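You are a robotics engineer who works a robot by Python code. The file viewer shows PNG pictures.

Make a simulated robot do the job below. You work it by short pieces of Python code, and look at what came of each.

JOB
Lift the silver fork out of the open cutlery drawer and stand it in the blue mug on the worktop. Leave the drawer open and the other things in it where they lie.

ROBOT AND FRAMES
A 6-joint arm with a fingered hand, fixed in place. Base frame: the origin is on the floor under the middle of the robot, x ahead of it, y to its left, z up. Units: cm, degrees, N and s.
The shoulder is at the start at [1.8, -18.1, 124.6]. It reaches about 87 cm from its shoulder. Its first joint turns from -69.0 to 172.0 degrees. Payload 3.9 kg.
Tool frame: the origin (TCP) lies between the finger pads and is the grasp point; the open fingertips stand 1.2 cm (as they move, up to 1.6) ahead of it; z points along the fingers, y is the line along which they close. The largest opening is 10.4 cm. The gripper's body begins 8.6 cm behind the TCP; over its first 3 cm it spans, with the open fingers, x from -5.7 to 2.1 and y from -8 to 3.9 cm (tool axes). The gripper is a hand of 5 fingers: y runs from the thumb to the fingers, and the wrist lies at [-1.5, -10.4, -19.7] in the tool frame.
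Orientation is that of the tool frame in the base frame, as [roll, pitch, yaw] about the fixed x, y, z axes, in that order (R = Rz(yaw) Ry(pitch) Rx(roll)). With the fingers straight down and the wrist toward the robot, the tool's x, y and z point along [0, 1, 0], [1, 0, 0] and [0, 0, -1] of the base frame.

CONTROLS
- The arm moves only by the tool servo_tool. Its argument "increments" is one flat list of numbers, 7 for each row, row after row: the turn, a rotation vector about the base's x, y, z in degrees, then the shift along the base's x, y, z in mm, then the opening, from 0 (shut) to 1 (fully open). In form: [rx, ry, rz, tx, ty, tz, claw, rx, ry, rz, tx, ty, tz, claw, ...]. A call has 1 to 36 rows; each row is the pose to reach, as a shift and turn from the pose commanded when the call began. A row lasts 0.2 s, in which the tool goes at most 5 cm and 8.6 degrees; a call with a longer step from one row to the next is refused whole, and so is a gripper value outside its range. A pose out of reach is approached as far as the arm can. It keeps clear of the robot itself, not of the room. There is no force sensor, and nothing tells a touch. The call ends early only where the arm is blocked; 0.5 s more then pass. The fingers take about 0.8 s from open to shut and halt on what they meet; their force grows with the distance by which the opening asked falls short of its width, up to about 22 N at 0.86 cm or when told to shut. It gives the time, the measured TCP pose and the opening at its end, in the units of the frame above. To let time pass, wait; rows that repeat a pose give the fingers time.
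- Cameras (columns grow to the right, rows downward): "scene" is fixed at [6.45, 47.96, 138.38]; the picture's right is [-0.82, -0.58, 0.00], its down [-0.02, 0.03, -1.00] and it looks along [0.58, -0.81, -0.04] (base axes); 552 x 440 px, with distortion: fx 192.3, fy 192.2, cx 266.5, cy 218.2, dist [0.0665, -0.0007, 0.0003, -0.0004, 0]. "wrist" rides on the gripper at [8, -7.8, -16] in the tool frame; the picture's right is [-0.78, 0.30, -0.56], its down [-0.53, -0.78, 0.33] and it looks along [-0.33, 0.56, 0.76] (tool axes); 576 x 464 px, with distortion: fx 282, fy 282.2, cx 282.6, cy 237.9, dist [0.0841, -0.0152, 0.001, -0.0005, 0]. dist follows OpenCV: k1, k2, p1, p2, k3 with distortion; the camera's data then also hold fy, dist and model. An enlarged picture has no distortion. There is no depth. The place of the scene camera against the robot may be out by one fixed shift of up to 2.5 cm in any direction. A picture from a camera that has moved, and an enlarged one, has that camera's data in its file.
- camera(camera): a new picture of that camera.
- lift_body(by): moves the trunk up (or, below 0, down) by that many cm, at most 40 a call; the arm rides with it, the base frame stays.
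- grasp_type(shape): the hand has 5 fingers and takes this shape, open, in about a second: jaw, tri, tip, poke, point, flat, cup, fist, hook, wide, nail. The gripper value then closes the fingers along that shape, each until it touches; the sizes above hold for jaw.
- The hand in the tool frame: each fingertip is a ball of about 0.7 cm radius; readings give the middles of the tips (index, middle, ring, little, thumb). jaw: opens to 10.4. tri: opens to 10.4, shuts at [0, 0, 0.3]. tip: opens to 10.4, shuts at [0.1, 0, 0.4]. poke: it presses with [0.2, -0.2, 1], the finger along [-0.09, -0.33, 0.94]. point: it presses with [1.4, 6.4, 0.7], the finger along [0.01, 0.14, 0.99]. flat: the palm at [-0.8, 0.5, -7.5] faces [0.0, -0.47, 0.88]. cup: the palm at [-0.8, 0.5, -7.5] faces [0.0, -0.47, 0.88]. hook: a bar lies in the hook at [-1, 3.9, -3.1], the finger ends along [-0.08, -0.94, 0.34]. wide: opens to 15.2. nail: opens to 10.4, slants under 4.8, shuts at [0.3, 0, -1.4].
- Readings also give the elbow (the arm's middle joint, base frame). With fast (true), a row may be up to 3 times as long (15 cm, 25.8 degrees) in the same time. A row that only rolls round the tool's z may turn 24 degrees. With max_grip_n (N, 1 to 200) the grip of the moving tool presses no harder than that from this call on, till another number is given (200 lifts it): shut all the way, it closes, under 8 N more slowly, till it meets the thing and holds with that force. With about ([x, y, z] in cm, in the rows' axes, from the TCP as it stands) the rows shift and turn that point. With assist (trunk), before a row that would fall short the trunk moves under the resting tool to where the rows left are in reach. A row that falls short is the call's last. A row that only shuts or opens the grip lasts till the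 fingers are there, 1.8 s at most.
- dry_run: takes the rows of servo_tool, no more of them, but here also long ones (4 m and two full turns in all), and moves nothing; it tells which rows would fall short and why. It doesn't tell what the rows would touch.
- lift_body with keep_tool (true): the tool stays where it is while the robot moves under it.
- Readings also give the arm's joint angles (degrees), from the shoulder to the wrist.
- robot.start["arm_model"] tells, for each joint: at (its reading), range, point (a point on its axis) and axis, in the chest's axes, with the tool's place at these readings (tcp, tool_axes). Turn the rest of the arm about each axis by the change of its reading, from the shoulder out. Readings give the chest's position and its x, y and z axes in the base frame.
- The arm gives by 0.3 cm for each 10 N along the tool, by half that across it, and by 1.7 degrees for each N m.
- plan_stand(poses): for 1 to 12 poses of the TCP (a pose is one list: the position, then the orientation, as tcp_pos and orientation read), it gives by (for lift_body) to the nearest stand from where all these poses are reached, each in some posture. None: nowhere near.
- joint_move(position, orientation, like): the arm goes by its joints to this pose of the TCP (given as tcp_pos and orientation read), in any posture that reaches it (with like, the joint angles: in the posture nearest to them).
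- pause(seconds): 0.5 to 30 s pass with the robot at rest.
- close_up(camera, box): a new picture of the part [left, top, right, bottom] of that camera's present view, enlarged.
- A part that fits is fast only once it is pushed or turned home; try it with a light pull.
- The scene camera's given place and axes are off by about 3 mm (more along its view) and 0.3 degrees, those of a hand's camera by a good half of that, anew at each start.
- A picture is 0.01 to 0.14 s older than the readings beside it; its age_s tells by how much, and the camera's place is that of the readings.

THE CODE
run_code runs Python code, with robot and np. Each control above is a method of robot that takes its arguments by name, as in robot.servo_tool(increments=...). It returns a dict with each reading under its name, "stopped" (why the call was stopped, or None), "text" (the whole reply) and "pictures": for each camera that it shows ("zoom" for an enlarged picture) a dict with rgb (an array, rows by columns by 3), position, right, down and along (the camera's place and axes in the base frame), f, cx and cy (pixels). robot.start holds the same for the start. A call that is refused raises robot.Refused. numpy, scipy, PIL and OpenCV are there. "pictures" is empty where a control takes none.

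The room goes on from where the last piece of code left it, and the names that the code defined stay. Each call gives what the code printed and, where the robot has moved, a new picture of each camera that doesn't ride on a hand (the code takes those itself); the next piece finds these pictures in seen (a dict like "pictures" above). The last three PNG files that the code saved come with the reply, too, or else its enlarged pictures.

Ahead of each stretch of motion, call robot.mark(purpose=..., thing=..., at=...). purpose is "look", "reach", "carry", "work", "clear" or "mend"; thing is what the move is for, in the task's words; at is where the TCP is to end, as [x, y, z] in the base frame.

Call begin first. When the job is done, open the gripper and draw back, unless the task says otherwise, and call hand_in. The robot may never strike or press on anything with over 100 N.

Request:
begin()

```text
The code runs in /workdir/runs/start0.
t: 0.0
tcp_pos: [43.74, -41.27, 123.45]
orientation: [-179.9, -0.1, 89.9]
grip_width: 10.35
shape: jaw
fingertips: [[0.63, 5.87, 0.34], [-1.06, 5.84, 0.38], [-2.84, 5.85, -0.06], [-4.38, 5.7, -1.85], [-0.01, -5.88, 0.21]]
joint angles: [11.5, 122.4, 0.0, 116.5, 106.3, -51.5, 28.9]
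elbow: [1.72, -46.14, 142.57]
trunk travel left (down, up): [-35.0, 10.7]
chest position: [-2.03, -0.45, 124.67]
chest axes: [[0.9995, 0.0001, -0.0319], [0.0, 1.0, 0.0038], [0.0319, -0.0038, 0.9995]]
at 0 s; pictures: scene
```

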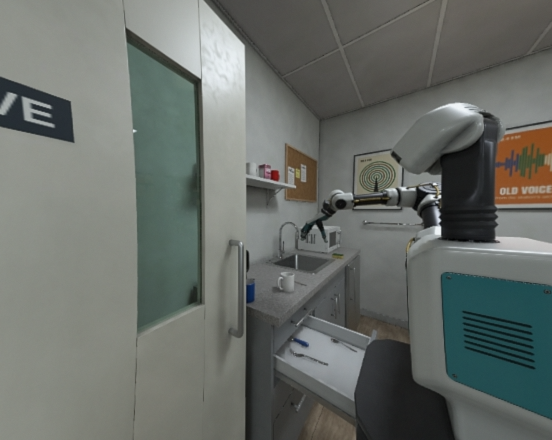

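```python
import json
from PIL import Image
print({k:v for k,v in robot.start.items() if k not in('pictures',)})
def save(p,name,scale=1):
    im=Image.fromarray(p['rgb'])
    if scale!=1: im=im.resize((int(im.width*scale),int(im.height*scale)),Image.LANCZOS)
    im.save(name)
def info(p): return {k:v for k,v in p.items() if k!='rgb'}
w=robot.camera(camera='wrist'); W0=w['pictures']['wrist']; print(info(W0)); save(W0,'w0.png',2)
z=robot.close_up(camera='scene',box=[262,305,372,405]); Z0=z['pictures']['zoom']; print(info(Z0),Z0['rgb'].shape); save(Z0,'z0.png',1.5)
z=robot.close_up(camera='scene',box=[230,200,370,330]); Z1=z['pictures']['zoom']; print(info(Z1)); save(Z1,'z1.png',1.5)
```

```text
{'stopped': None, 'text': 't: 0.0\ntcp_pos: [43.74, -41.27, 123.45]\norientation: [-179.9, -0.1, 89.9]\ngrip_width: 10.35\nshape: jaw\nfingertips: [[0.63, 5.87, 0.34], [-1.06, 5.84, 0.38], [-2.84, 5.85, -0.06], [-4.38, 5.7, -1.85], [-0.01, -5.88, 0.21]]\njoint angles: [11.5, 122.4, 0.0, 116.5, 106.3, -51.5, 28.9]\nelbow: [1.72, -46.14, 142.57]\ntrunk travel left (down, up): [-35.0, 10.7]\nchest position: [-2.03, -0.45, 124.67]\nchest axes: [[0.9995, 0.0001, -0.0319], [0.0, 1.0, 0.0038], [0.0319, -0.0038, 0.9995]]', 't': 0.0, 'tcp_pos': [43.74, -41.27, 123.45], 'orientation': [-179.9, -0.1, 89.9], 'grip_width': 10.35, 'shape': 'jaw', 'fingertips': [[0.63, 5.87, 0.34], [-1.06, 5.84, 0.38], [-2.84, 5.85, -0.06], [-4.38, 5.7, -1.85], [-0.01, -5.88, 0.21]], 'joint angles': [11.5, 122.4, 0.0, 116.5, 106.3, -51.5, 28.9], 'elbow': [1.72, -46.14, 142.57], 'trunk travel left (down, up)': [-35.0, 10.7], 'chest position': [-2.03, -0.45, 124.67], 'chest axes': [[0.9995, 0.0001, -0.0319], [0.0, 1.0, 0.0038], [0.0319, -0.0038, 0.9995]], 'arm_model': {'at': [11.5, 122.41, 0.0, 116.52, 106.25, -51.48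, 28.87], 'range': [[-66.0, 170.0], [-23.0, 147.0], [0.0, 0.0], [2.0, 144.0], [-164.0, 164.0], [-115.0, 115.0], [-172.0, 172.0]], 'point': [[3.97, -10.69, 0.15], [3.97, -17.66, 0.17], [2.9, -26.02, 5.42], [3.35, -45.53, 18.26], [13.34, -44.13, 19.38], [34.71, -41.76, 20.1], [38.16, -41.79, 15.82]], 'axis': [[-0.0001, -1.0, 0.0038], [-0.9799, -0.0006, -0.1997], [0.0, 0.0, 0.0], [-0.1685, 0.5391, 0.8252], [0.9246, 0.3767, -0.0573], [0.3752, -0.8741, 0.3085], [0.6275, -0.0055, -0.7786]], 'slides': [False, False, False, False, False, False, False], 'tcp': [45.79, -40.4, 0.72], 'tool_axes': [[0.0008, 1.0, -0.0063], [0.9995, -0.0006, 0.0325], [0.0325, -0.0064, -0.9994]]}}
{'position': array([ 35.95, -33.43, 139.64]), 'right': array([ 0.295 , -0.7759,  0.5576]), 'down': array([-0.7767, -0.5347, -0.333 ]), 'along': array([ 0.5565, -0.3349, -0.7604]), 'f': 282.0, 'cx': 282.6, 'cy': 237.9, 'fy': 282.2, 'dist': array([ 0.0841, -0.0152,  0.001 , -0.0005,  0.    ]), 'model': 'radial', 'age_s': 0.024}
{'position': array([  6.45,  47.96, 138.38]), 'right': array([-0.8157, -0.5785,  0.    ]), 'down': array([-0.0242,  0.0341, -0.9991]), 'along': array([ 0.578 , -0.815 , -0.0419]), 'f': 918.7, 'cx': 41.9, 'cy': -402.1, 'age_s': 0.041} (443, 552, 3)
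{'position': array([  6.45,  47.96, 138.38]), 'right': array([-0.8157, -0.5785,  0.    ]), 'down': array([-0.0242,  0.0341, -0.9991]), 'along': array([ 0.578 , -0.815 , -0.0419]), 'f': 668.5, 'cx': 162.6, 'cy': 63.0, 'age_s': 0.041}
at 0 s; pictures: w0.png, z0.png, z1.png
```

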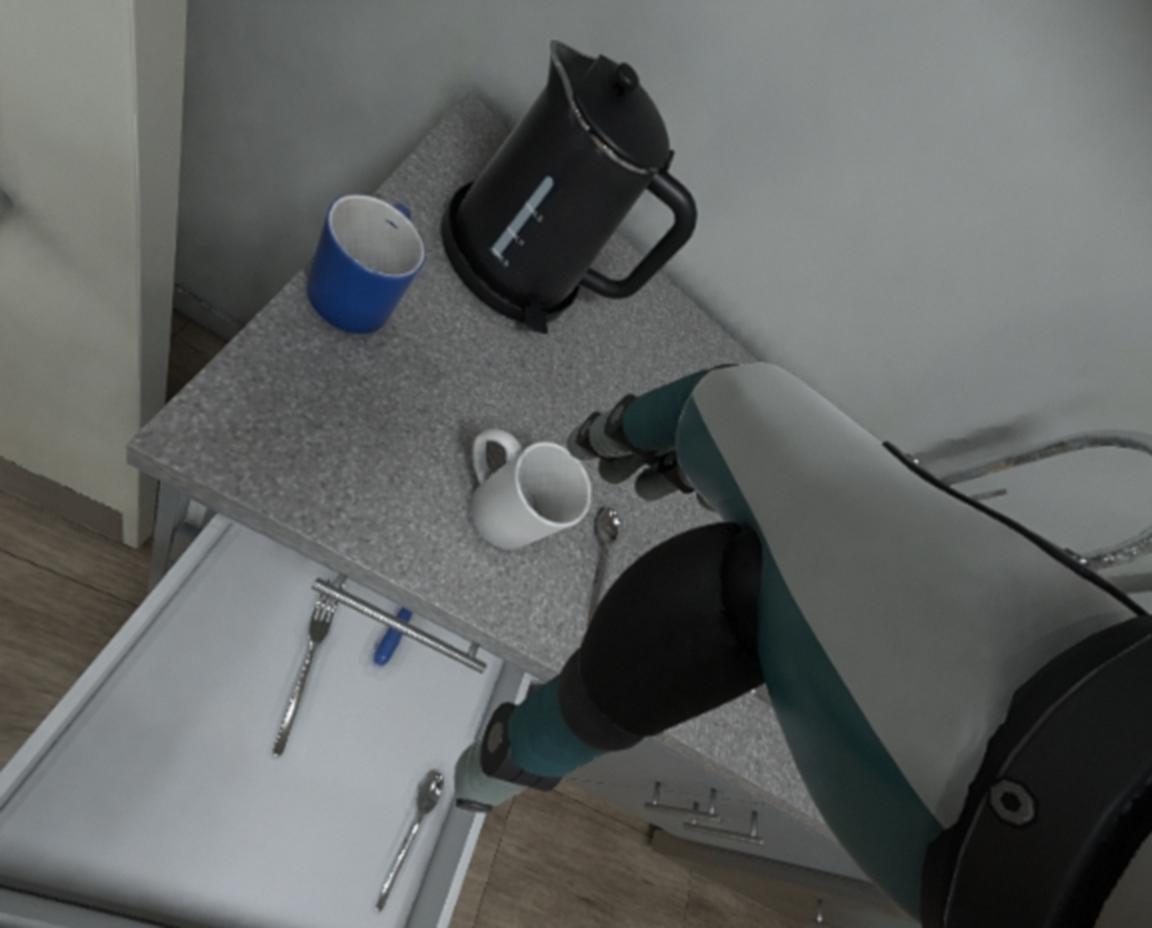

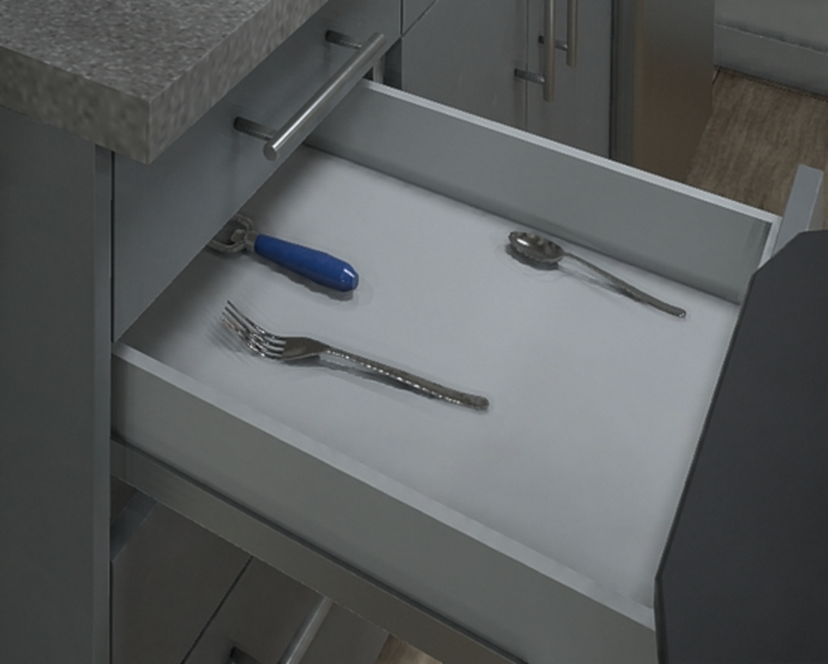

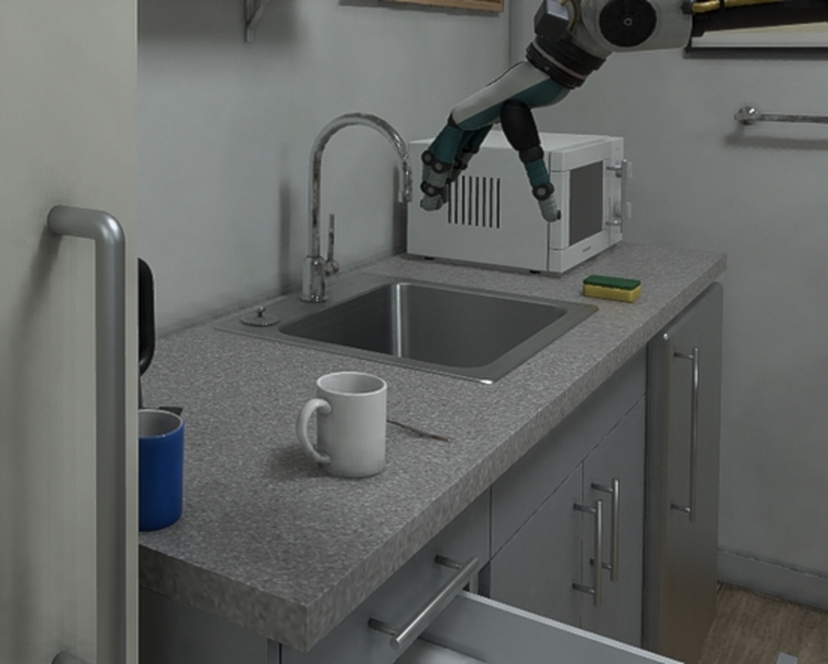

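```python
import cv2
def zoom(cam,box,name,scale=2):
    p=robot.close_up(camera=cam,box=box)['pictures']['zoom']; save(p,name,scale); print(name,info(p),p['rgb'].shape); return p
A=zoom('wrist',[90,270,230,390],'a.png')
B=zoom('scene',[280,335,336,375],'b.png')
C=zoom('wrist',[130,80,240,180],'c.png')
```

```text
a.png {'position': array([ 35.95, -33.43, 139.64]), 'right': array([ 0.295 , -0.7759,  0.5576]), 'down': array([-0.7767, -0.5347, -0.333 ]), 'along': array([ 0.5565, -0.3349, -0.7604]), 'f': 1108.4, 'cx': 754.0, 'cy': -121.4, 'age_s': 0.024} (461, 576, 3)
b.png {'position': array([  6.45,  47.96, 138.38]), 'right': array([-0.8157, -0.5785,  0.    ]), 'down': array([-0.0242,  0.0341, -0.9991]), 'along': array([ 0.578 , -0.815 , -0.0419]), 'f': 1951.1, 'cx': -132.4, 'cy': -1117.6, 'age_s': 0.041} (443, 552, 3)
c.png {'position': array([ 35.95, -33.43, 139.64]), 'right': array([ 0.295 , -0.7759,  0.5576]), 'down': array([-0.7767, -0.5347, -0.333 ]), 'along': array([ 0.5565, -0.3349, -0.7604]), 'f': 1330.9, 'cx': 737.1, 'cy': 727.3, 'age_s': 0.024} (461, 576, 3)
at 0 s; pictures: a.png, b.png, c.png
```

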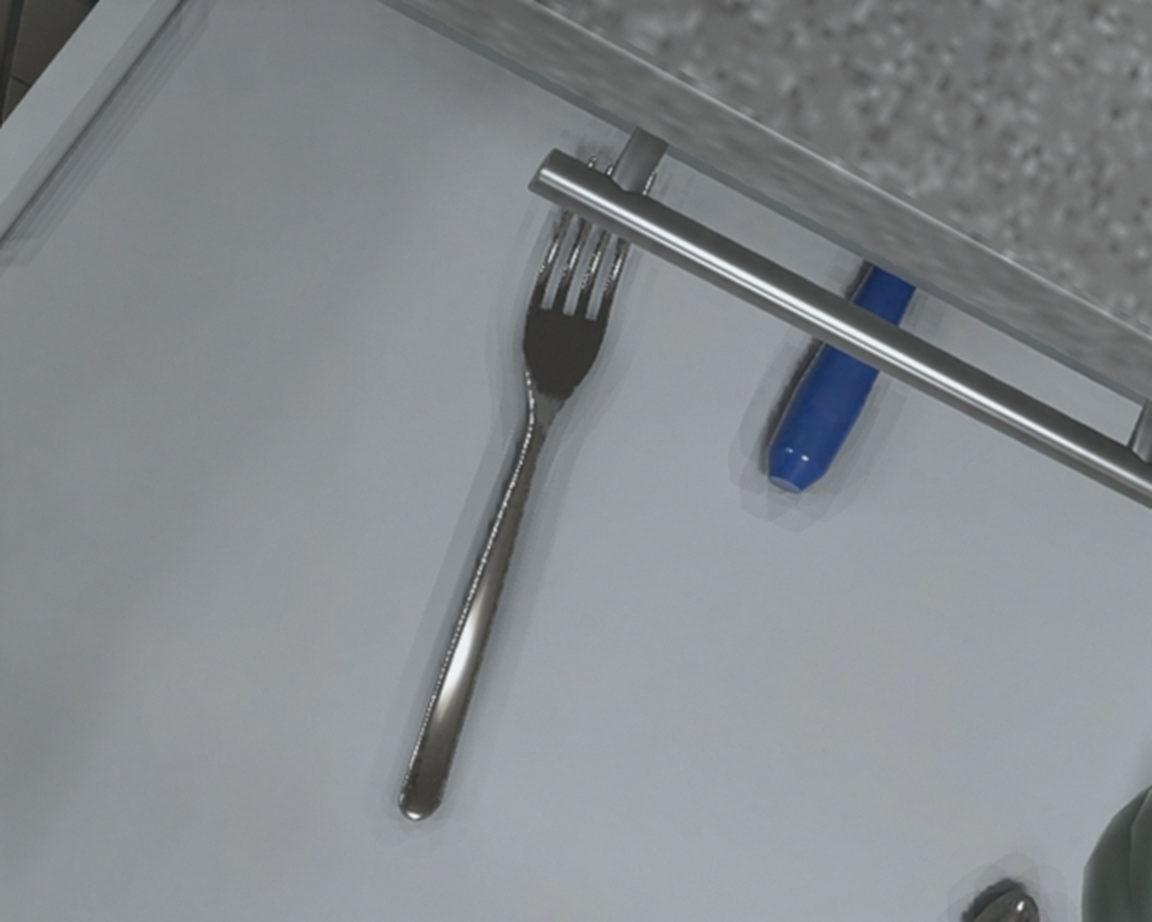

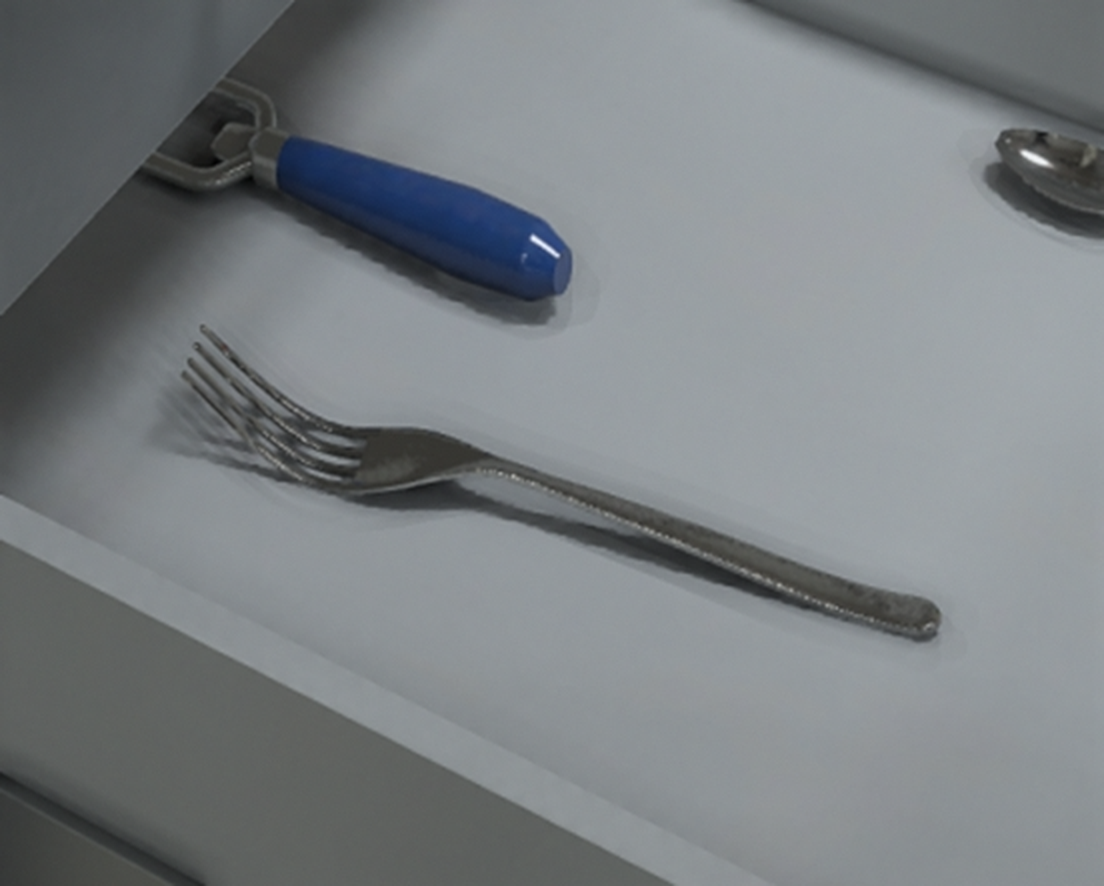

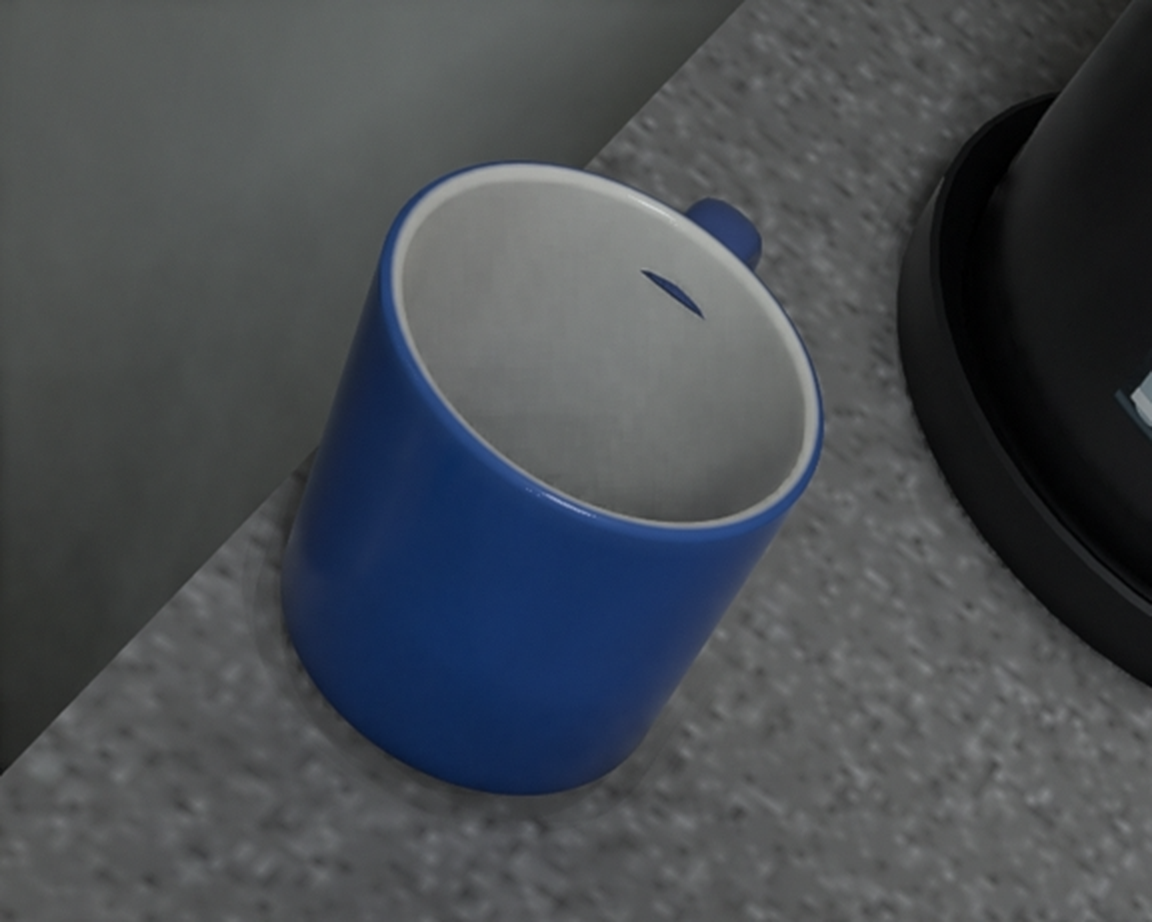

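```python
from scipy.spatial.transform import Rotation as Rot
from scipy.optimize import least_squares
def ray(p,u,v,s=1):
    u=(u+0.5)/s-0.5; v=(v+0.5)/s-0.5
    if 'dist' in p:
        K=np.array([[p['f'],0,p['cx']],[0,p['fy'],p['cy']],[0,0,1]])
        x,y=cv2.undistortPoints(np.array([[[u,v]]],float),K,np.array(p['dist']))[0,0]
    else: x=(u-p['cx'])/p['f']; y=(v-p['cy'])/p['f']
    d=x*np.array(p['right'])+y*np.array(p['down'])+np.array(p['along'])
    return np.array(p['position'],float),d/np.linalg.norm(d)
def proj(p,X,s=1,off=np.zeros(3)):
    X=np.atleast_2d(X)-np.array(p['position'])-off
    c=np.stack([X@p['right'],X@p['down'],X@p['along']],1)
    if 'dist' in p:
        K=np.array([[p['f'],0,p['cx']],[0,p['fy'],p['cy']],[0,0,1]])
        uv=cv2.projectPoints(c,np.zeros(3),np.zeros(3),K,np.array(p['dist']))[0][:,0]
    else: uv=np.stack([p['f']*c[:,0]/c[:,2]+p['cx'],p['f']*c[:,1]/c[:,2]+p['cy']],1)
    return (uv+0.5)*s-0.5
def tri(*rs):
    M=np.zeros((3,3));b=np.zeros(3)
    for o,d in rs:
        P=np.eye(3)-np.outer(d,d);M+=P;b+=P@o
    X=np.linalg.solve(M,b)
    return X,[round(float(np.linalg.norm(np.cross(X-o,d))),2) for o,d in rs]
def onz(r,z): o,d=r; return o+d*(z-o[2])/d[2]
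np.set_printoptions(precision=2,suppress=True)
print('handle end',tri(ray(A,415,818,2),ray(B,938,622,2)))
print('tine left',tri(ray(A,594,158,2),ray(B,183,373,2)))
print('tine right',tri(ray(A,655,174,2),ray(B,203,327,2)))
print('slot mid',tri(ray(A,569,314,2),ray(B,362,456,2)))
print('blue end',tri(ray(A,786,485,2),ray(B,564,270,2)))
D=zoom('scene',[295,205,345,250],'d.png')
E=zoom('scene',[240,262,305,312],'e.png')
F=zoom('wrist',[200,200,340,320],'f.png')
R0=Rot.from_euler('xyz',robot.start['orientation'],degrees=True).as_matrix()
tips=np.array(robot.start['tcp_pos'])+np.array(robot.start['fingertips'])@R0.T
print(tips, proj(D,tips,2))
```

```text
handle end (array([ 37.71, -47.19,  62.15]), [0.85, 0.85])
tine left (array([ 56.26, -41.66,  64.27]), [0.84, 0.84])
tine right (array([ 56.71, -43.6 ,  64.22]), [0.84, 0.84])
slot mid (array([ 52.  , -43.7 ,  62.55]), [0.86, 0.86])
blue end (array([ 50.01, -52.34,  63.45]), [0.86, 0.86])
d.png {'position': array([  6.45,  47.96, 138.38]), 'right': array([-0.82, -0.58,  0.  ]), 'down': array([-0.02,  0.03, -1.  ]), 'along': array([ 0.58, -0.81, -0.04]), 'f': 1897.3, 'cx': -247.5, 'cy': 130.0, 'age_s': 0.041} (443, 552, 3)
e.png {'position': array([  6.45,  47.96, 138.38]), 'right': array([-0.82, -0.58,  0.  ]), 'down': array([-0.02,  0.03, -1.  ]), 'along': array([ 0.58, -0.81, -0.04]), 'f': 1641.3, 'cx': 225.0, 'cy': -358.8, 'age_s': 0.041} (443, 552, 3)
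f.png {'position': array([ 35.95, -33.43, 139.64]), 'right': array([ 0.29, -0.78,  0.56]), 'down': array([-0.78, -0.53, -0.33]), 'along': array([ 0.56, -0.33, -0.76]), 'f': 1090.0, 'cx': 335.7, 'cy': 146.1, 'age_s': 0.024} (461, 576, 3)
[[ 49.61 -40.65 123.1 ]
 [ 49.58 -42.34 123.06]
 [ 49.59 -44.12 123.49]
 [ 49.44 -45.66 125.28]
 [ 37.86 -41.27 123.25]] [[128.39 695.01]
 [158.29 688.52]
 [187.58 663.64]
 [218.09 590.83]
 [583.55 729.62]]
at 0 s; pictures: d.png, e.png, f.png
```

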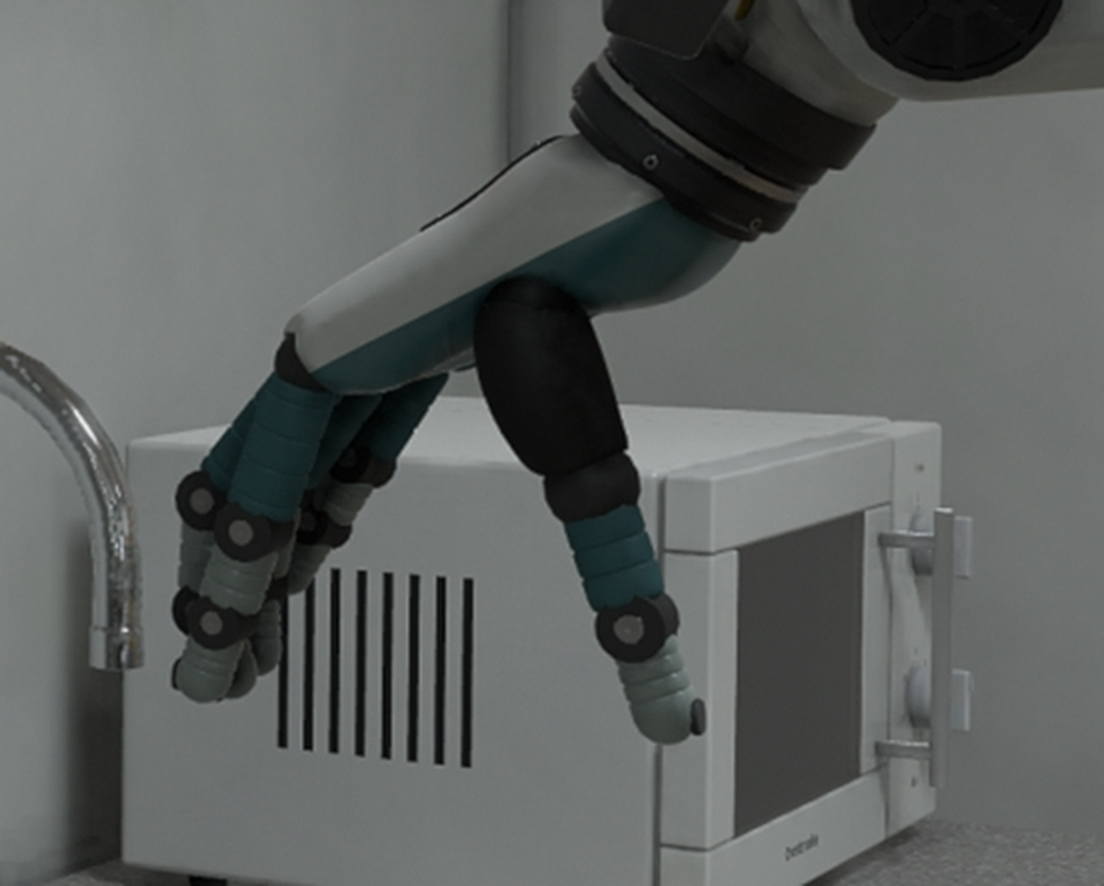

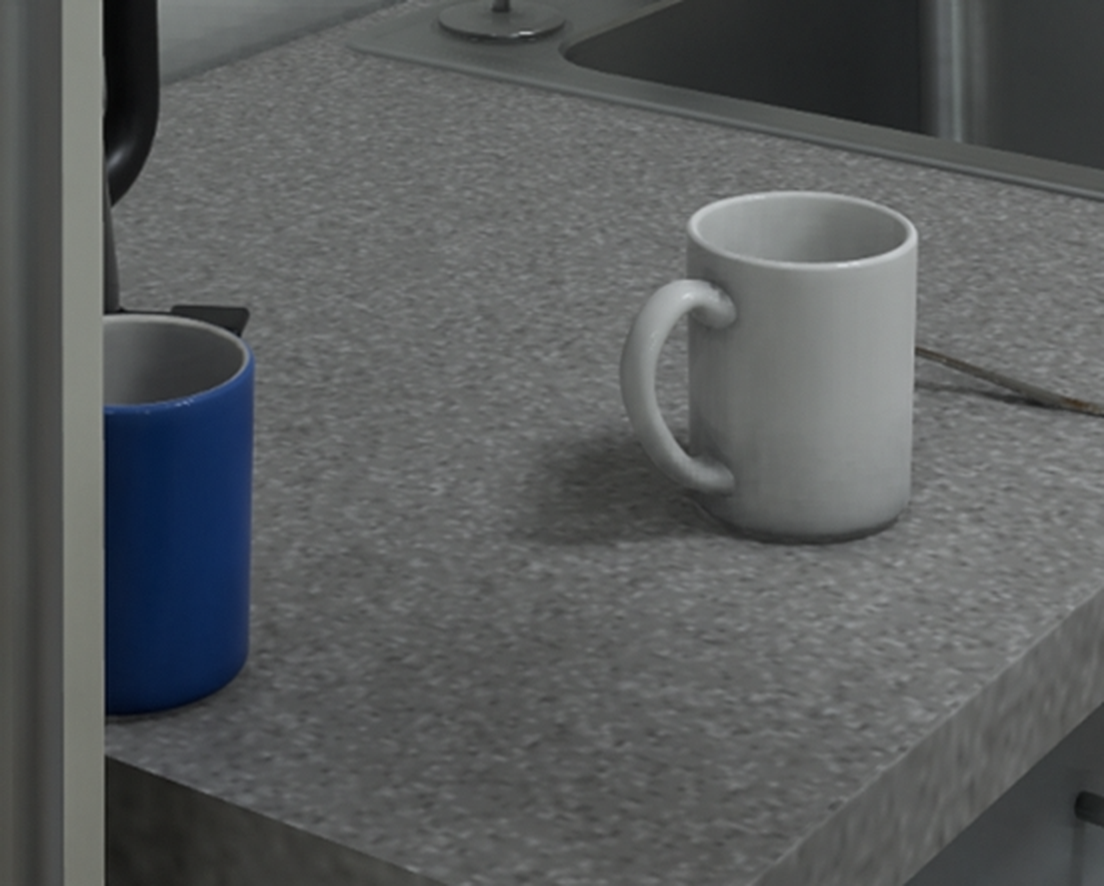

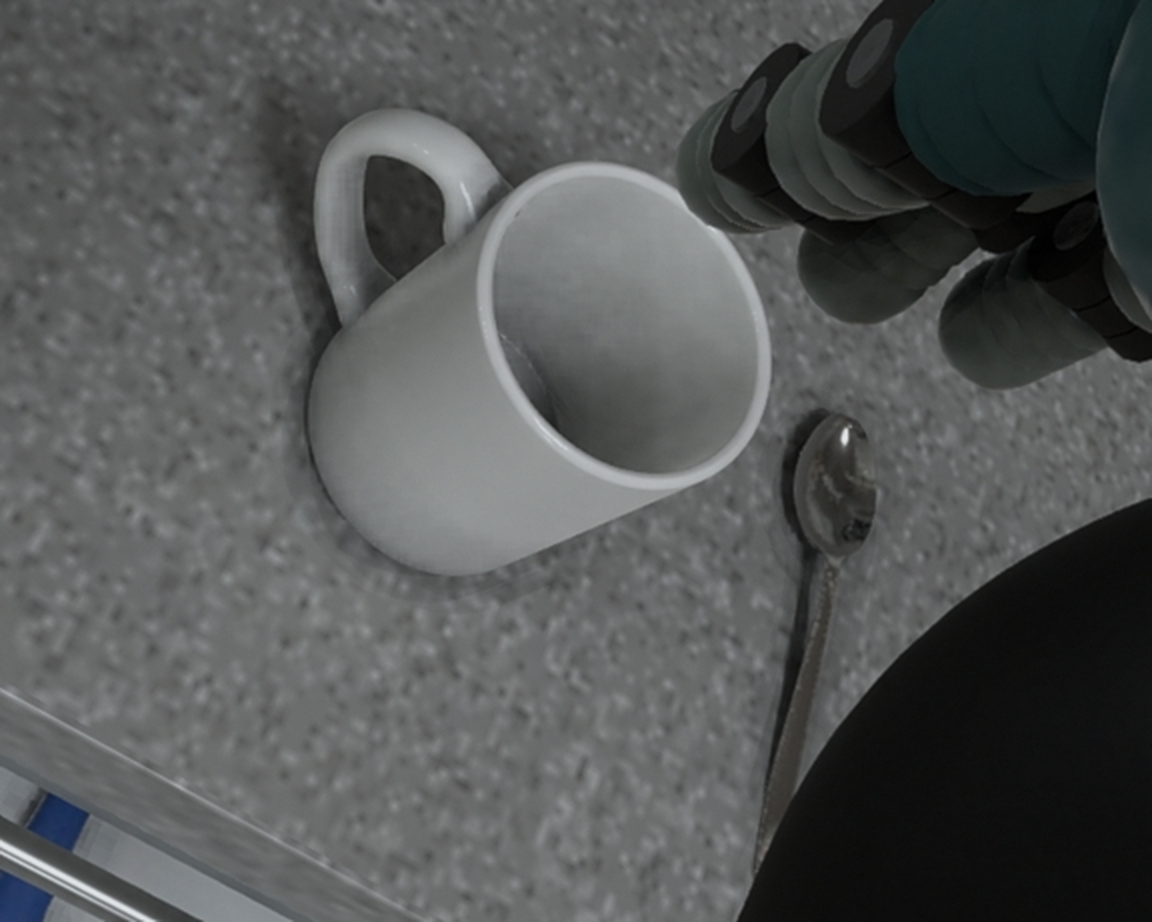

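```python
G=zoom('wrist',[40,190,160,290],'g.png')
H=zoom('scene',[262,295,332,350],'h.png')
I=zoom('wrist',[170,300,290,464],'i.png')
```

```text
g.png {'position': array([ 35.95, -33.43, 139.64]), 'right': array([ 0.29, -0.78,  0.56]), 'down': array([-0.78, -0.53, -0.33]), 'along': array([ 0.56, -0.33, -0.76]), 'f': 1323.4, 'cx': 1112.0, 'cy': 221.0, 'age_s': 0.024} (461, 576, 3)
h.png {'position': array([  6.45,  47.96, 138.38]), 'right': array([-0.82, -0.58,  0.  ]), 'down': array([-0.02,  0.03, -1.  ]), 'along': array([ 0.58, -0.81, -0.04]), 'f': 1543.0, 'cx': 35.4, 'cy': -594.9, 'age_s': 0.041} (443, 552, 3)
i.png {'position': array([ 35.95, -33.43, 139.64]), 'right': array([ 0.29, -0.78,  0.56]), 'down': array([-0.78, -0.53, -0.33]), 'along': array([ 0.56, -0.33, -0.76]), 'f': 838.4, 'cx': 441.4, 'cy': -181.2, 'age_s': 0.024} (461, 576, 3)
at 0 s; pictures: g.png, h.png, i.png
```

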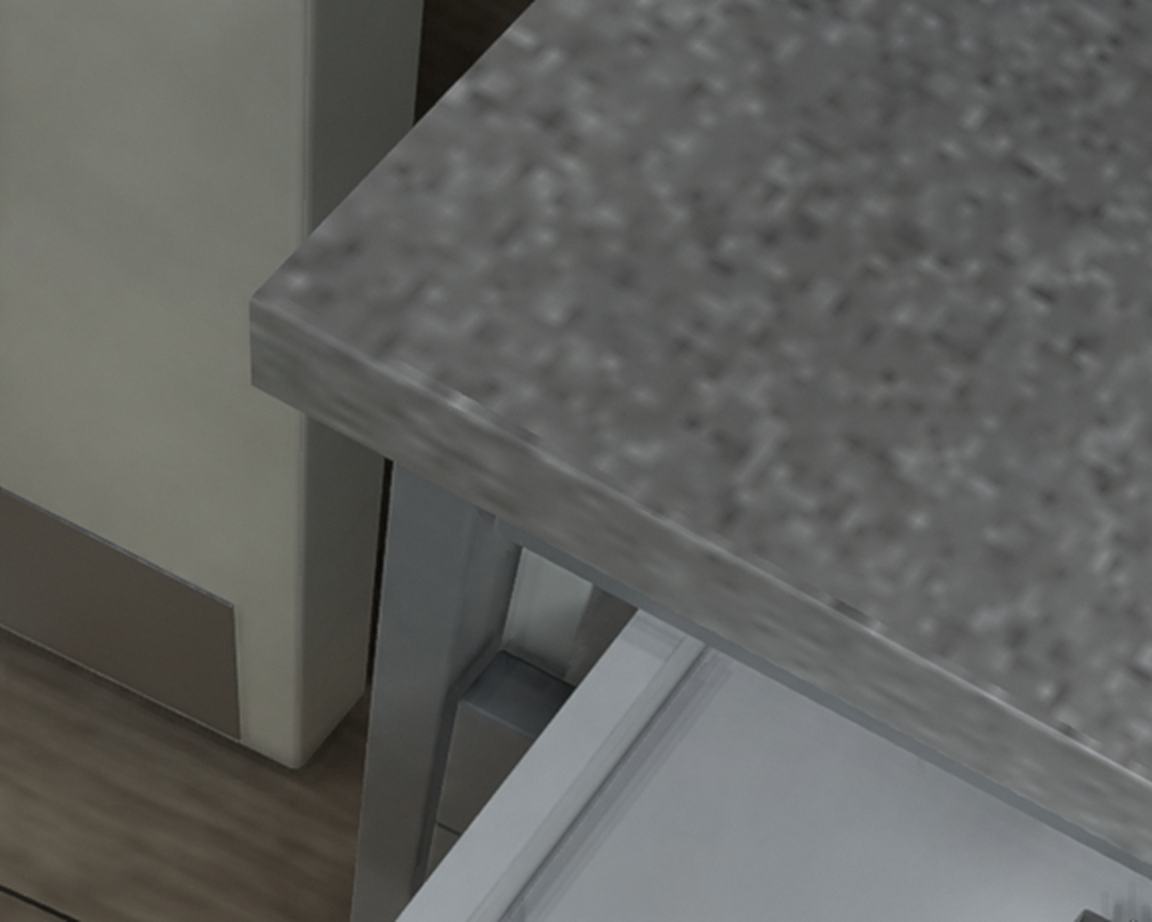

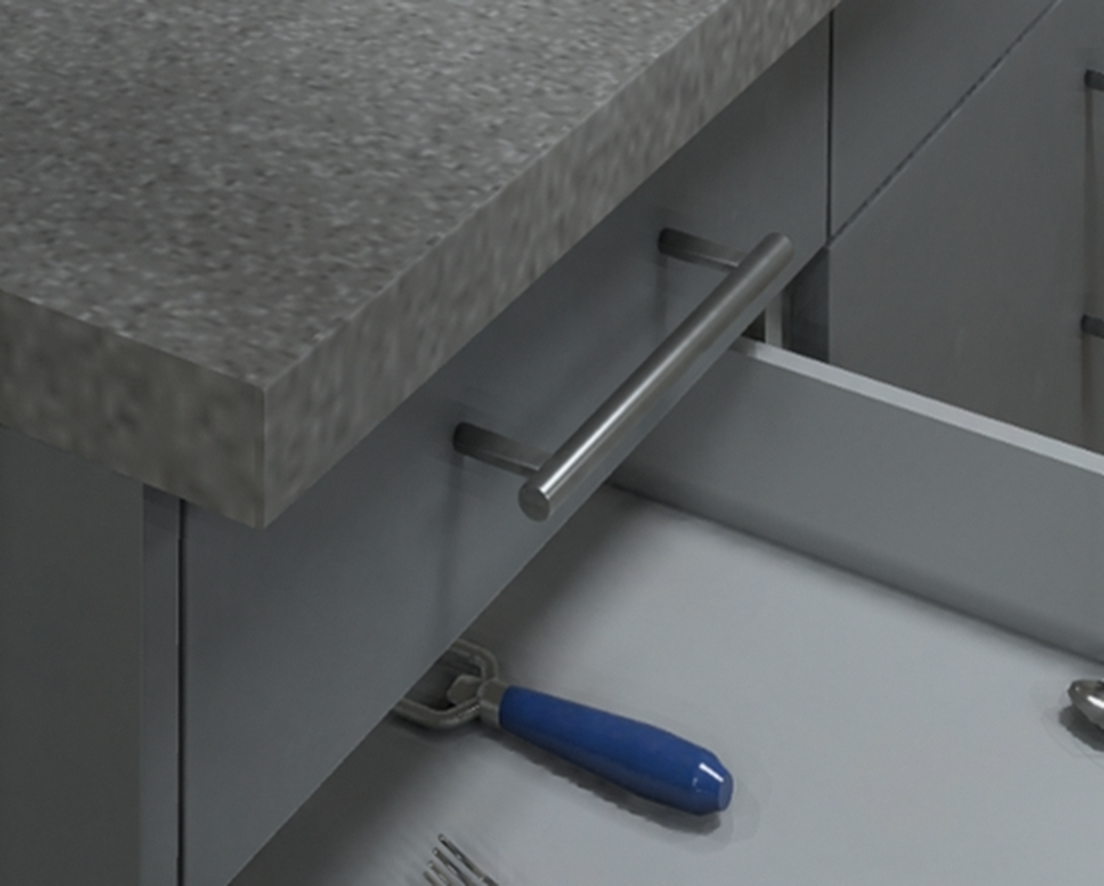

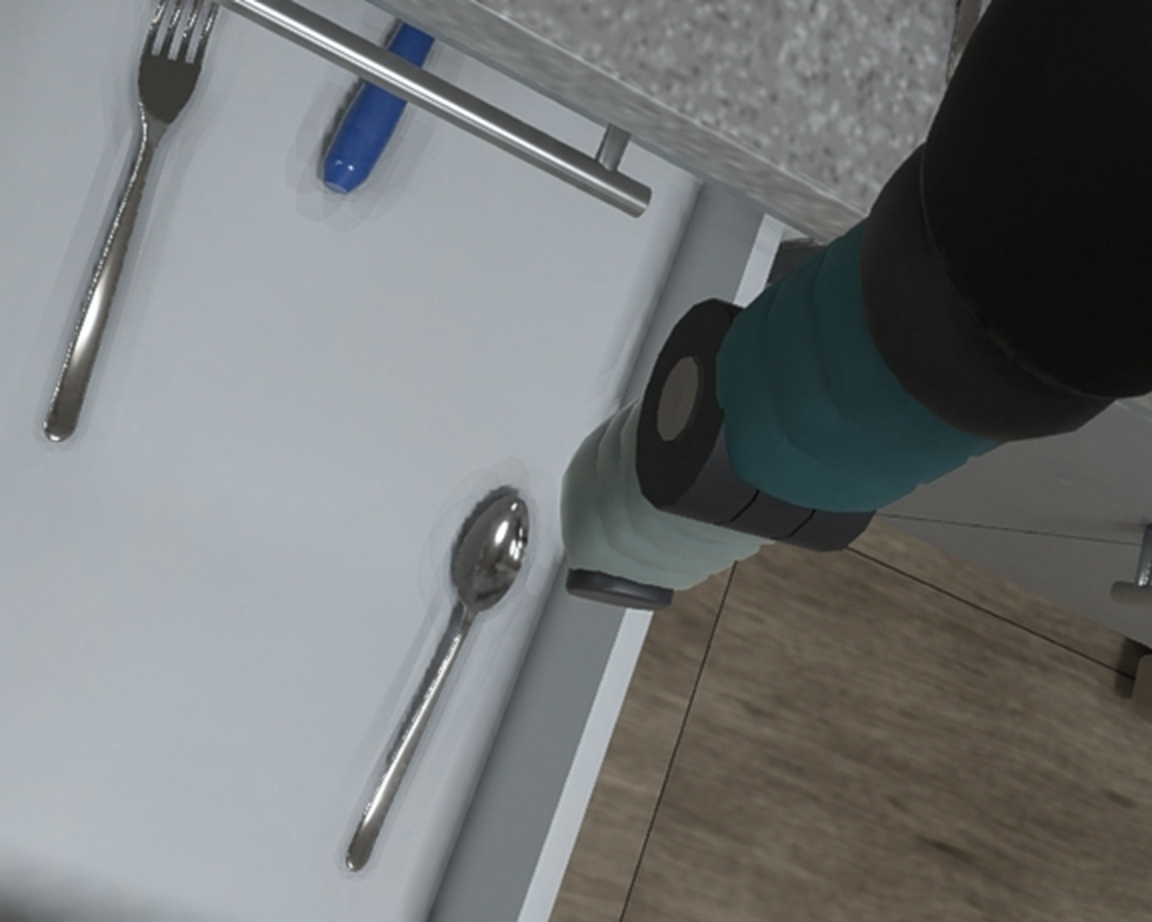

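```python
pairs={'fork_end':((A,415,818),(B,938,622)),'tineL':((A,594,158),(B,183,373)),'tineR':((A,655,174),(B,203,327)),'slot':((A,569,314),(B,362,456)),
'blue_end':((A,786,485),(B,564,270)),'corner_top':((G,251,298),(H,264,388)),'corner_bot':((G,252,384),(H,263,529)),
'bar_L':((A,541,168),(H,535,502)),'bar_R':((I,645,203),(H,778,248)),
'spoon_end':((I,353,869),(Z0,686*2/1.5,314*2/1.5)),'wmug':((F,624,325),(E,802,230))}
def cam_adj(p,dt,dr):
    q=dict(p); R=Rot.from_rotvec(dr).as_matrix()
    q['position']=np.array(p['position'])+dt
    for k in('right','down','along'): q[k]=R@np.array(p[k])
    return q
names=list(pairs)
X0=np.array([tri(ray(*pairs[n][0],2),ray(*pairs[n][1],2))[0] for n in names])
def res(x):
    st,sr,wt,wr=x[:3],x[3:6],x[6:9],x[9:12]; X=x[12:].reshape(-1,3)
    r=[st/1.4,sr/np.radians(.25),wt/.15,wr/np.radians(.15)]
    for n,P in zip(names,X):
        (p,u,v),(q,a,b)=pairs[n]
        r.append((proj(cam_adj(p,wt,wr),P,2)[0]-[u,v])/3); r.append((proj(cam_adj(q,st,sr),P,2)[0]-[a,b])/3)
    r.append((proj(cam_adj(D,st,sr),tips[[0,4]],2)-[[203,675],[662,716]]).ravel()/4)
    return np.concatenate(r)
s=least_squares(res,np.r_[np.zeros(12),X0.ravel()])
x=s.x; print(x[:3],np.degrees(x[3:6]),x[6:9],np.degrees(x[9:12]),s.cost)
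cov=np.linalg.inv(s.jac.T@s.jac); sd=np.sqrt(np.diag(cov))
print(sd[:3])
for n,P,e in zip(names,x[12:].reshape(-1,3),sd[12:].reshape(-1,3)): print(n,P,e)
ST,SR,WT,WR=x[:3],x[3:6],x[6:9],x[9:12]
def S(p): return cam_adj(p,ST,SR)
def Wc(p): return cam_adj(p,WT,WR)
```

```text
[ 1.51  1.35 -0.24] [ 0.05  0.09 -0.02] [-0.02 -0.01 -0.06] [-0.    0.02  0.04] 2.527170708979879
[0.42 0.77 0.41]
fork_end [ 38.54 -47.09  61.  ] [0.2  0.33 0.7 ]
tineL [ 57.41 -41.56  62.85] [0.3  0.3  0.68]
tineR [ 57.88 -43.54  62.78] [0.3  0.32 0.68]
slot [ 53.06 -43.61  61.16] [0.27 0.32 0.7 ]
blue_end [ 51.06 -52.4   62.09] [0.26 0.38 0.7 ]
corner_top [ 51.87 -21.94  90.78] [0.2  0.19 0.37]
corner_bot [ 51.87 -21.91  86.79] [0.21 0.2  0.41]
bar_L [ 52.   -38.83  79.15] [0.23 0.25 0.49]
bar_R [ 52.08 -59.23  78.88] [0.25 0.42 0.53]
spoon_end [ 28.82 -65.49  61.03] [0.21 0.5  0.76]
wmug [ 63.21 -49.92 100.19] [0.29 0.3  0.31]
at 0 s; pictures: none, as the robot has not moved
```

```python
rimC=[(520,163),(440,181),(390,240),(385,300),(410,370),(470,445),(560,505),(680,535),(770,510),(815,460),(822,410),(800,335),(750,270),(680,210),(600,175)]
rimE=[(110,316),(160,314),(210,324),(243,342),(254,362),(235,386),(190,402),(140,410),(108,411)]
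def circ_res(x):
    r=[]
    for u,v in rimC: P=onz(ray(Wc(C),u,v,2),x[2]); r.append(np.hypot(*(P[:2]-x[:2]))-x[3])
    for u,v in rimE: P=onz(ray(S(E),u,v,2),x[2]); r.append(np.hypot(*(P[:2]-x[:2]))-x[3])
    return r
s=least_squares(circ_res,[70,-25,100,4]); print('mug rim',s.x,np.round(s.fun,2)); MUG=s.x
for u,v in [(285,600),(330,715),(420,775),(520,795),(600,780),(640,745)]:
    P=onz(ray(Wc(C),u,v,2),91.0); print(P,np.hypot(*(P[:2]-MUG[:2])))
# drawer walls
for z in(68,69,70):
    print(z,'left wall',onz(ray(Wc(G),640,612,2),z),onz(ray(Wc(G),398,920,2),z),onz(ray(S(Z0),120,343,1.5),z),onz(ray(S(Z0),652,612,1.5),z))
    print(z,'right wall',onz(ray(Wc(I),766,215,2),z),onz(ray(Wc(I),517,920,2),z),onz(ray(S(Z0),365,86,1.5),z),onz(ray(S(Z0),772,222,1.5),z))
print('door foot',onz(ray(Wc(G),298,769,2),0.5),onz(ray(Wc(G),364,690,2),0.5),onz(ray(Wc(W0),0,497,2),.5))
print('worktop back corner',onz(ray(Wc(W0),473,88,2),90.7), onz(ray(Wc(W0),755,358,2),90.7))
print('kettle base',[onz(ray(Wc(W0),u,v,2),91) for u,v in[(443,235),(470,290),(520,322),(575,300)]])
J=zoom('wrist',[0,330,170,464],'j.png')
K=zoom('scene',[200,130,400,300],'k.png')
L=zoom('scene',[260,290,440,440],'l.png')
```

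```text
mug rim [ 74.24 -26.63 100.3    4.02] [-0.05 -0.04 -0.03 -0.02 -0.02 -0.03 -0.07 -0.11 -0.15 -0.04  0.01  0.05
  0.    0.06 -0.01 -0.06  0.13  0.03 -0.02  0.09  0.17  0.07  0.04  0.  ]
[ 72.18 -23.53  91.  ] 3.721162222469417
[ 70.45 -25.53  91.  ] 3.942932766579428
[ 70.48 -27.5   91.  ] 3.8531937075940785
[ 71.5  -29.21  91.  ] 3.7598796515786646
[ 73.02 -30.27  91.  ] 3.8323236086448356
[ 74.42 -30.48  91.  ] 3.856312914778067
68 left wall [ 57.08 -27.31  68.  ] [ 48.54 -27.26  68.  ] [ 58.58 -29.1   68.  ] [ 23.62 -29.01  68.  ]
68 right wall [ 56.97 -69.81  68.  ] [ 29.53 -69.61  68.  ] [ 57.85 -70.17  68.  ] [ 23.55 -70.15  68.  ]
69 left wall [ 56.79 -27.4   69.  ] [ 48.36 -27.34  69.  ] [ 57.86 -27.98  69.  ] [ 23.4  -27.89  69.  ]
69 right wall [ 56.68 -69.3   69.  ] [ 29.62 -69.1   69.  ] [ 57.14 -68.46  69.  ] [ 23.33 -68.45  69.  ]
70 left wall [ 56.49 -27.48  70.  ] [ 48.18 -27.43  70.  ] [ 57.14 -26.86  70.  ] [ 23.17 -26.78  70.  ]
70 right wall [ 56.38 -68.8   70.  ] [ 29.71 -68.6   70.  ] [ 56.43 -66.76  70.  ] [ 23.11 -66.74  70.  ]
door foot [ 64.2  -14.55   0.5 ] [ 68.36 -14.57   0.5 ] [62.91  7.14  0.5 ]
worktop back corner [115.84 -22.18  90.7 ] [114.63 -79.84  90.7 ]
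kettle base [array([ 89.76, -29.74,  91.  ]), array([ 85.5 , -35.36,  91.  ]), array([ 86.46, -42.04,  91.  ]), array([ 96.05, -47.02,  91.  ])]
j.png {'position': array([ 35.95, -33.43, 139.64]), 'right': array([ 0.29, -0.78,  0.56]), 'down': array([-0.78, -0.53, -0.33]), 'along': array([ 0.56, -0.33, -0.76]), 'f': 1013.1, 'cx': 954.1, 'cy': -308.4, 'age_s': 0.024} (461, 576, 3)
k.png {'position': array([  6.45,  47.96, 138.38]), 'right': array([-0.82, -0.58,  0.  ]), 'down': array([-0.02,  0.03, -1.  ]), 'along': array([ 0.58, -0.81, -0.04]), 'f': 508.0, 'cx': 191.7, 'cy': 229.5, 'age_s': 0.041} (443, 552, 3)
l.png {'position': array([  6.45,  47.96, 138.38]), 'right': array([-0.82, -0.58,  0.  ]), 'down': array([-0.02,  0.03, -1.  ]), 'along': array([ 0.58, -0.81, -0.04]), 'f': 616.3, 'cx': 22.8, 'cy': -217.9, 'age_s': 0.041} (443, 552, 3)
at 0 s; pictures: j.png, k.png, l.png
```

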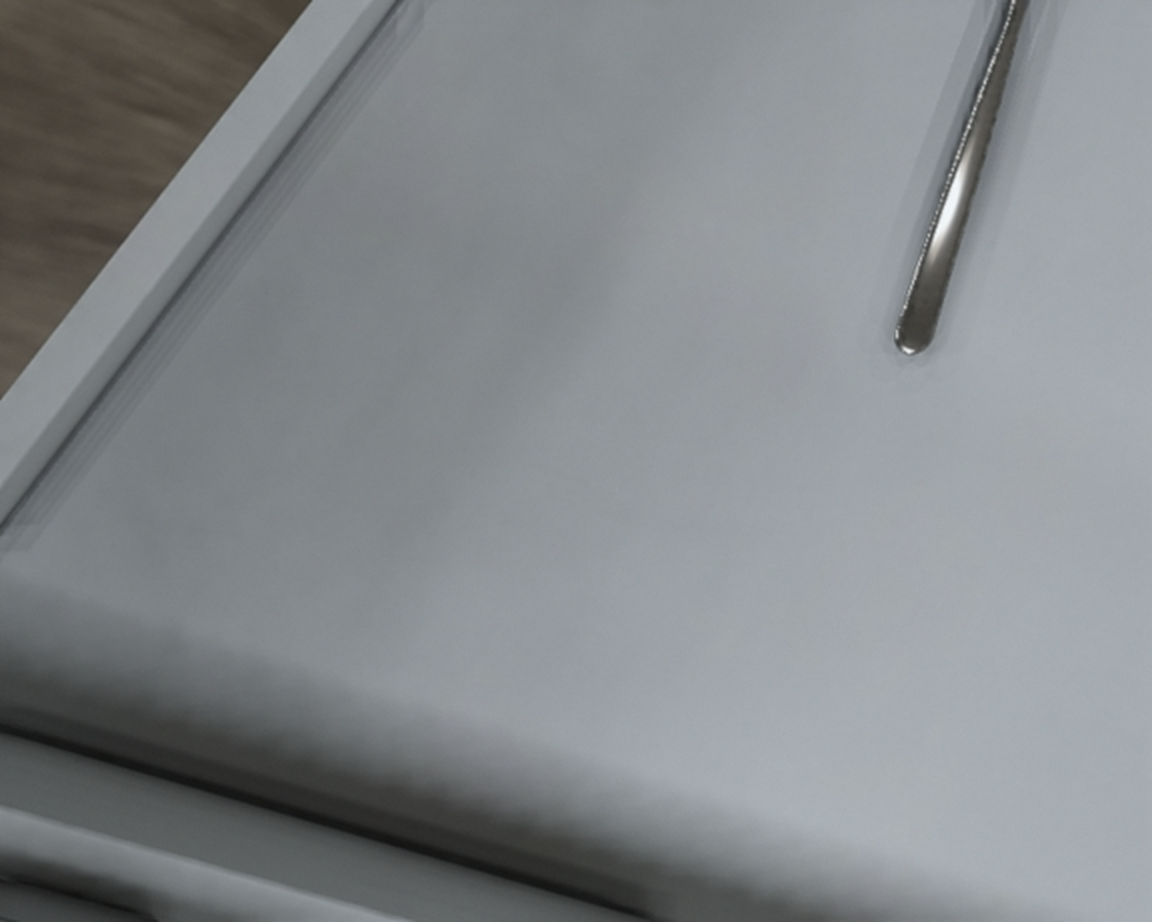

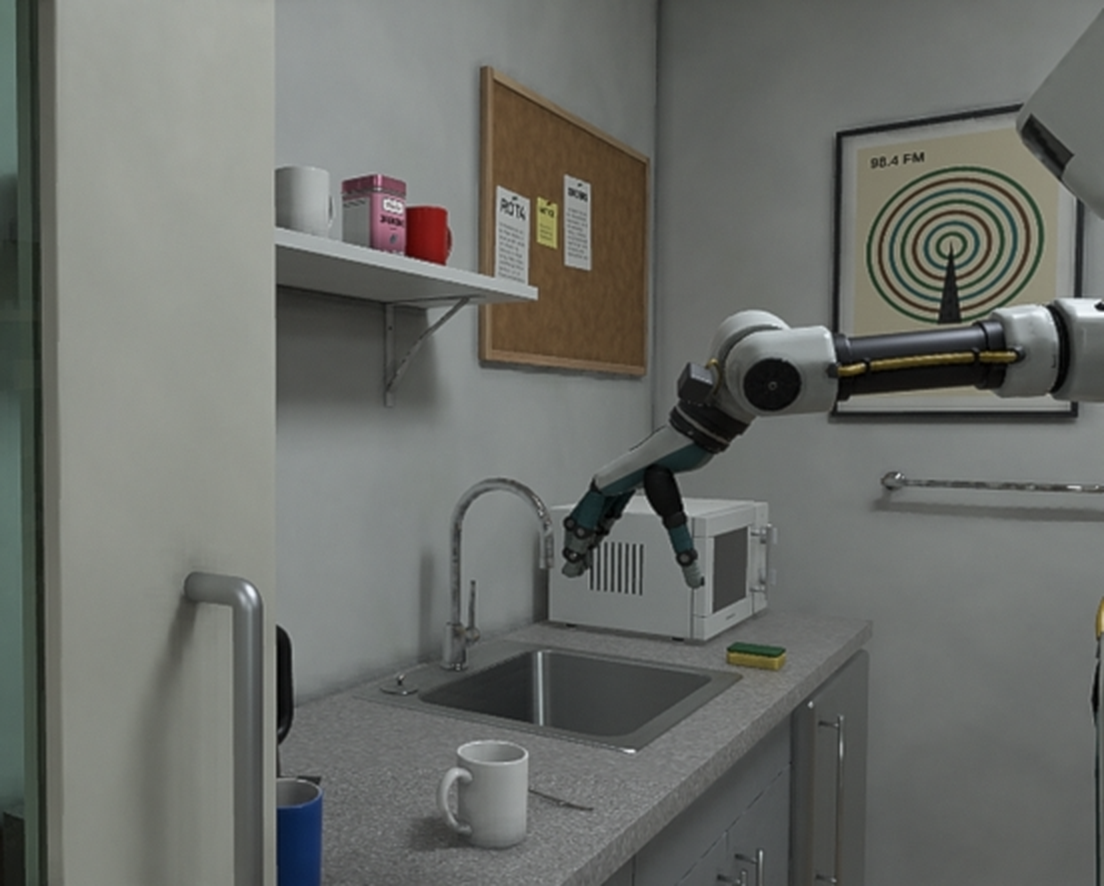

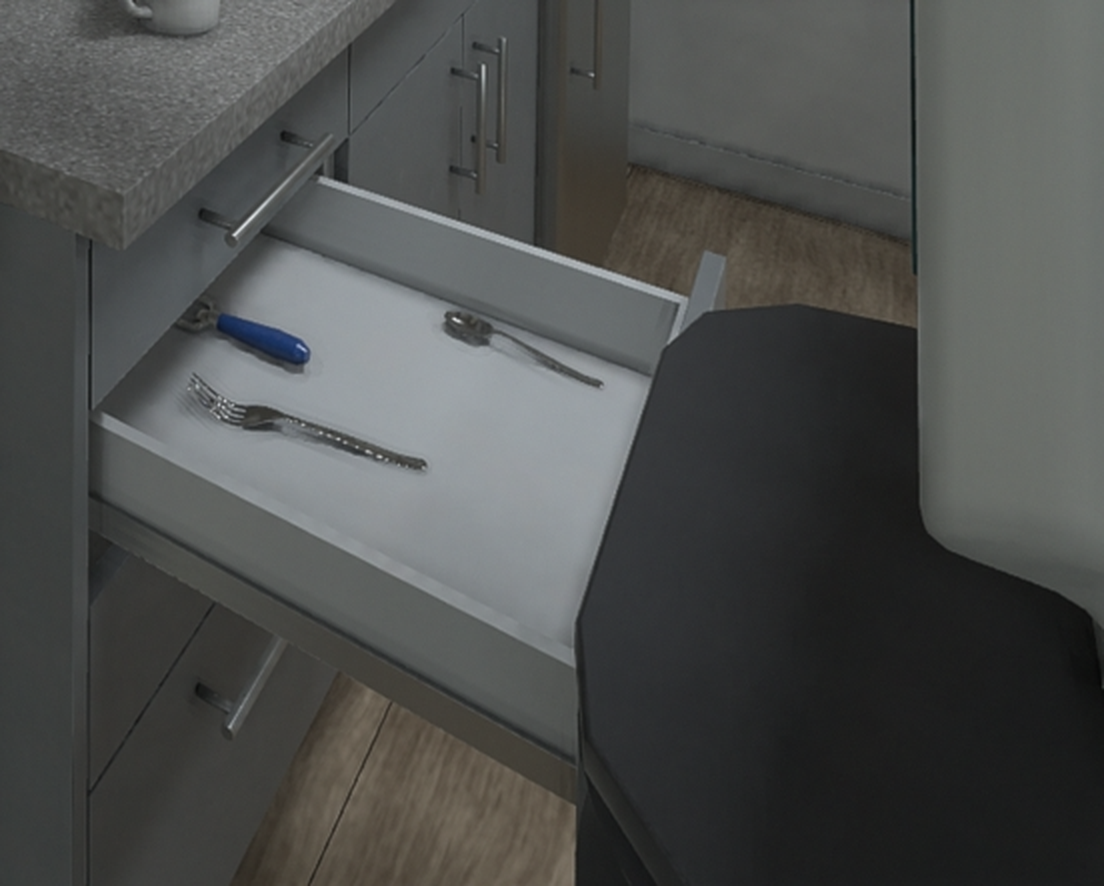

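```python
M=zoom('scene',[296,350,332,370],'m.png')
N=zoom('wrist',[115,300,185,385],'n.png')
```

```text
m.png {'position': array([  6.45,  47.96, 138.38]), 'right': array([-0.82, -0.58,  0.  ]), 'down': array([-0.02,  0.03, -1.  ]), 'along': array([ 0.58, -0.81, -0.04]), 'f': 3046.2, 'cx': -450.0, 'cy': -1942.8, 'age_s': 0.041} (443, 552, 3)
n.png {'position': array([ 35.95, -33.43, 139.64]), 'right': array([ 0.29, -0.78,  0.56]), 'down': array([-0.78, -0.53, -0.33]), 'along': array([ 0.56, -0.33, -0.76]), 'f': 1576.8, 'cx': 1007.0, 'cy': -336.3, 'age_s': 0.024} (461, 576, 3)
at 0 s; pictures: m.png, n.png
```

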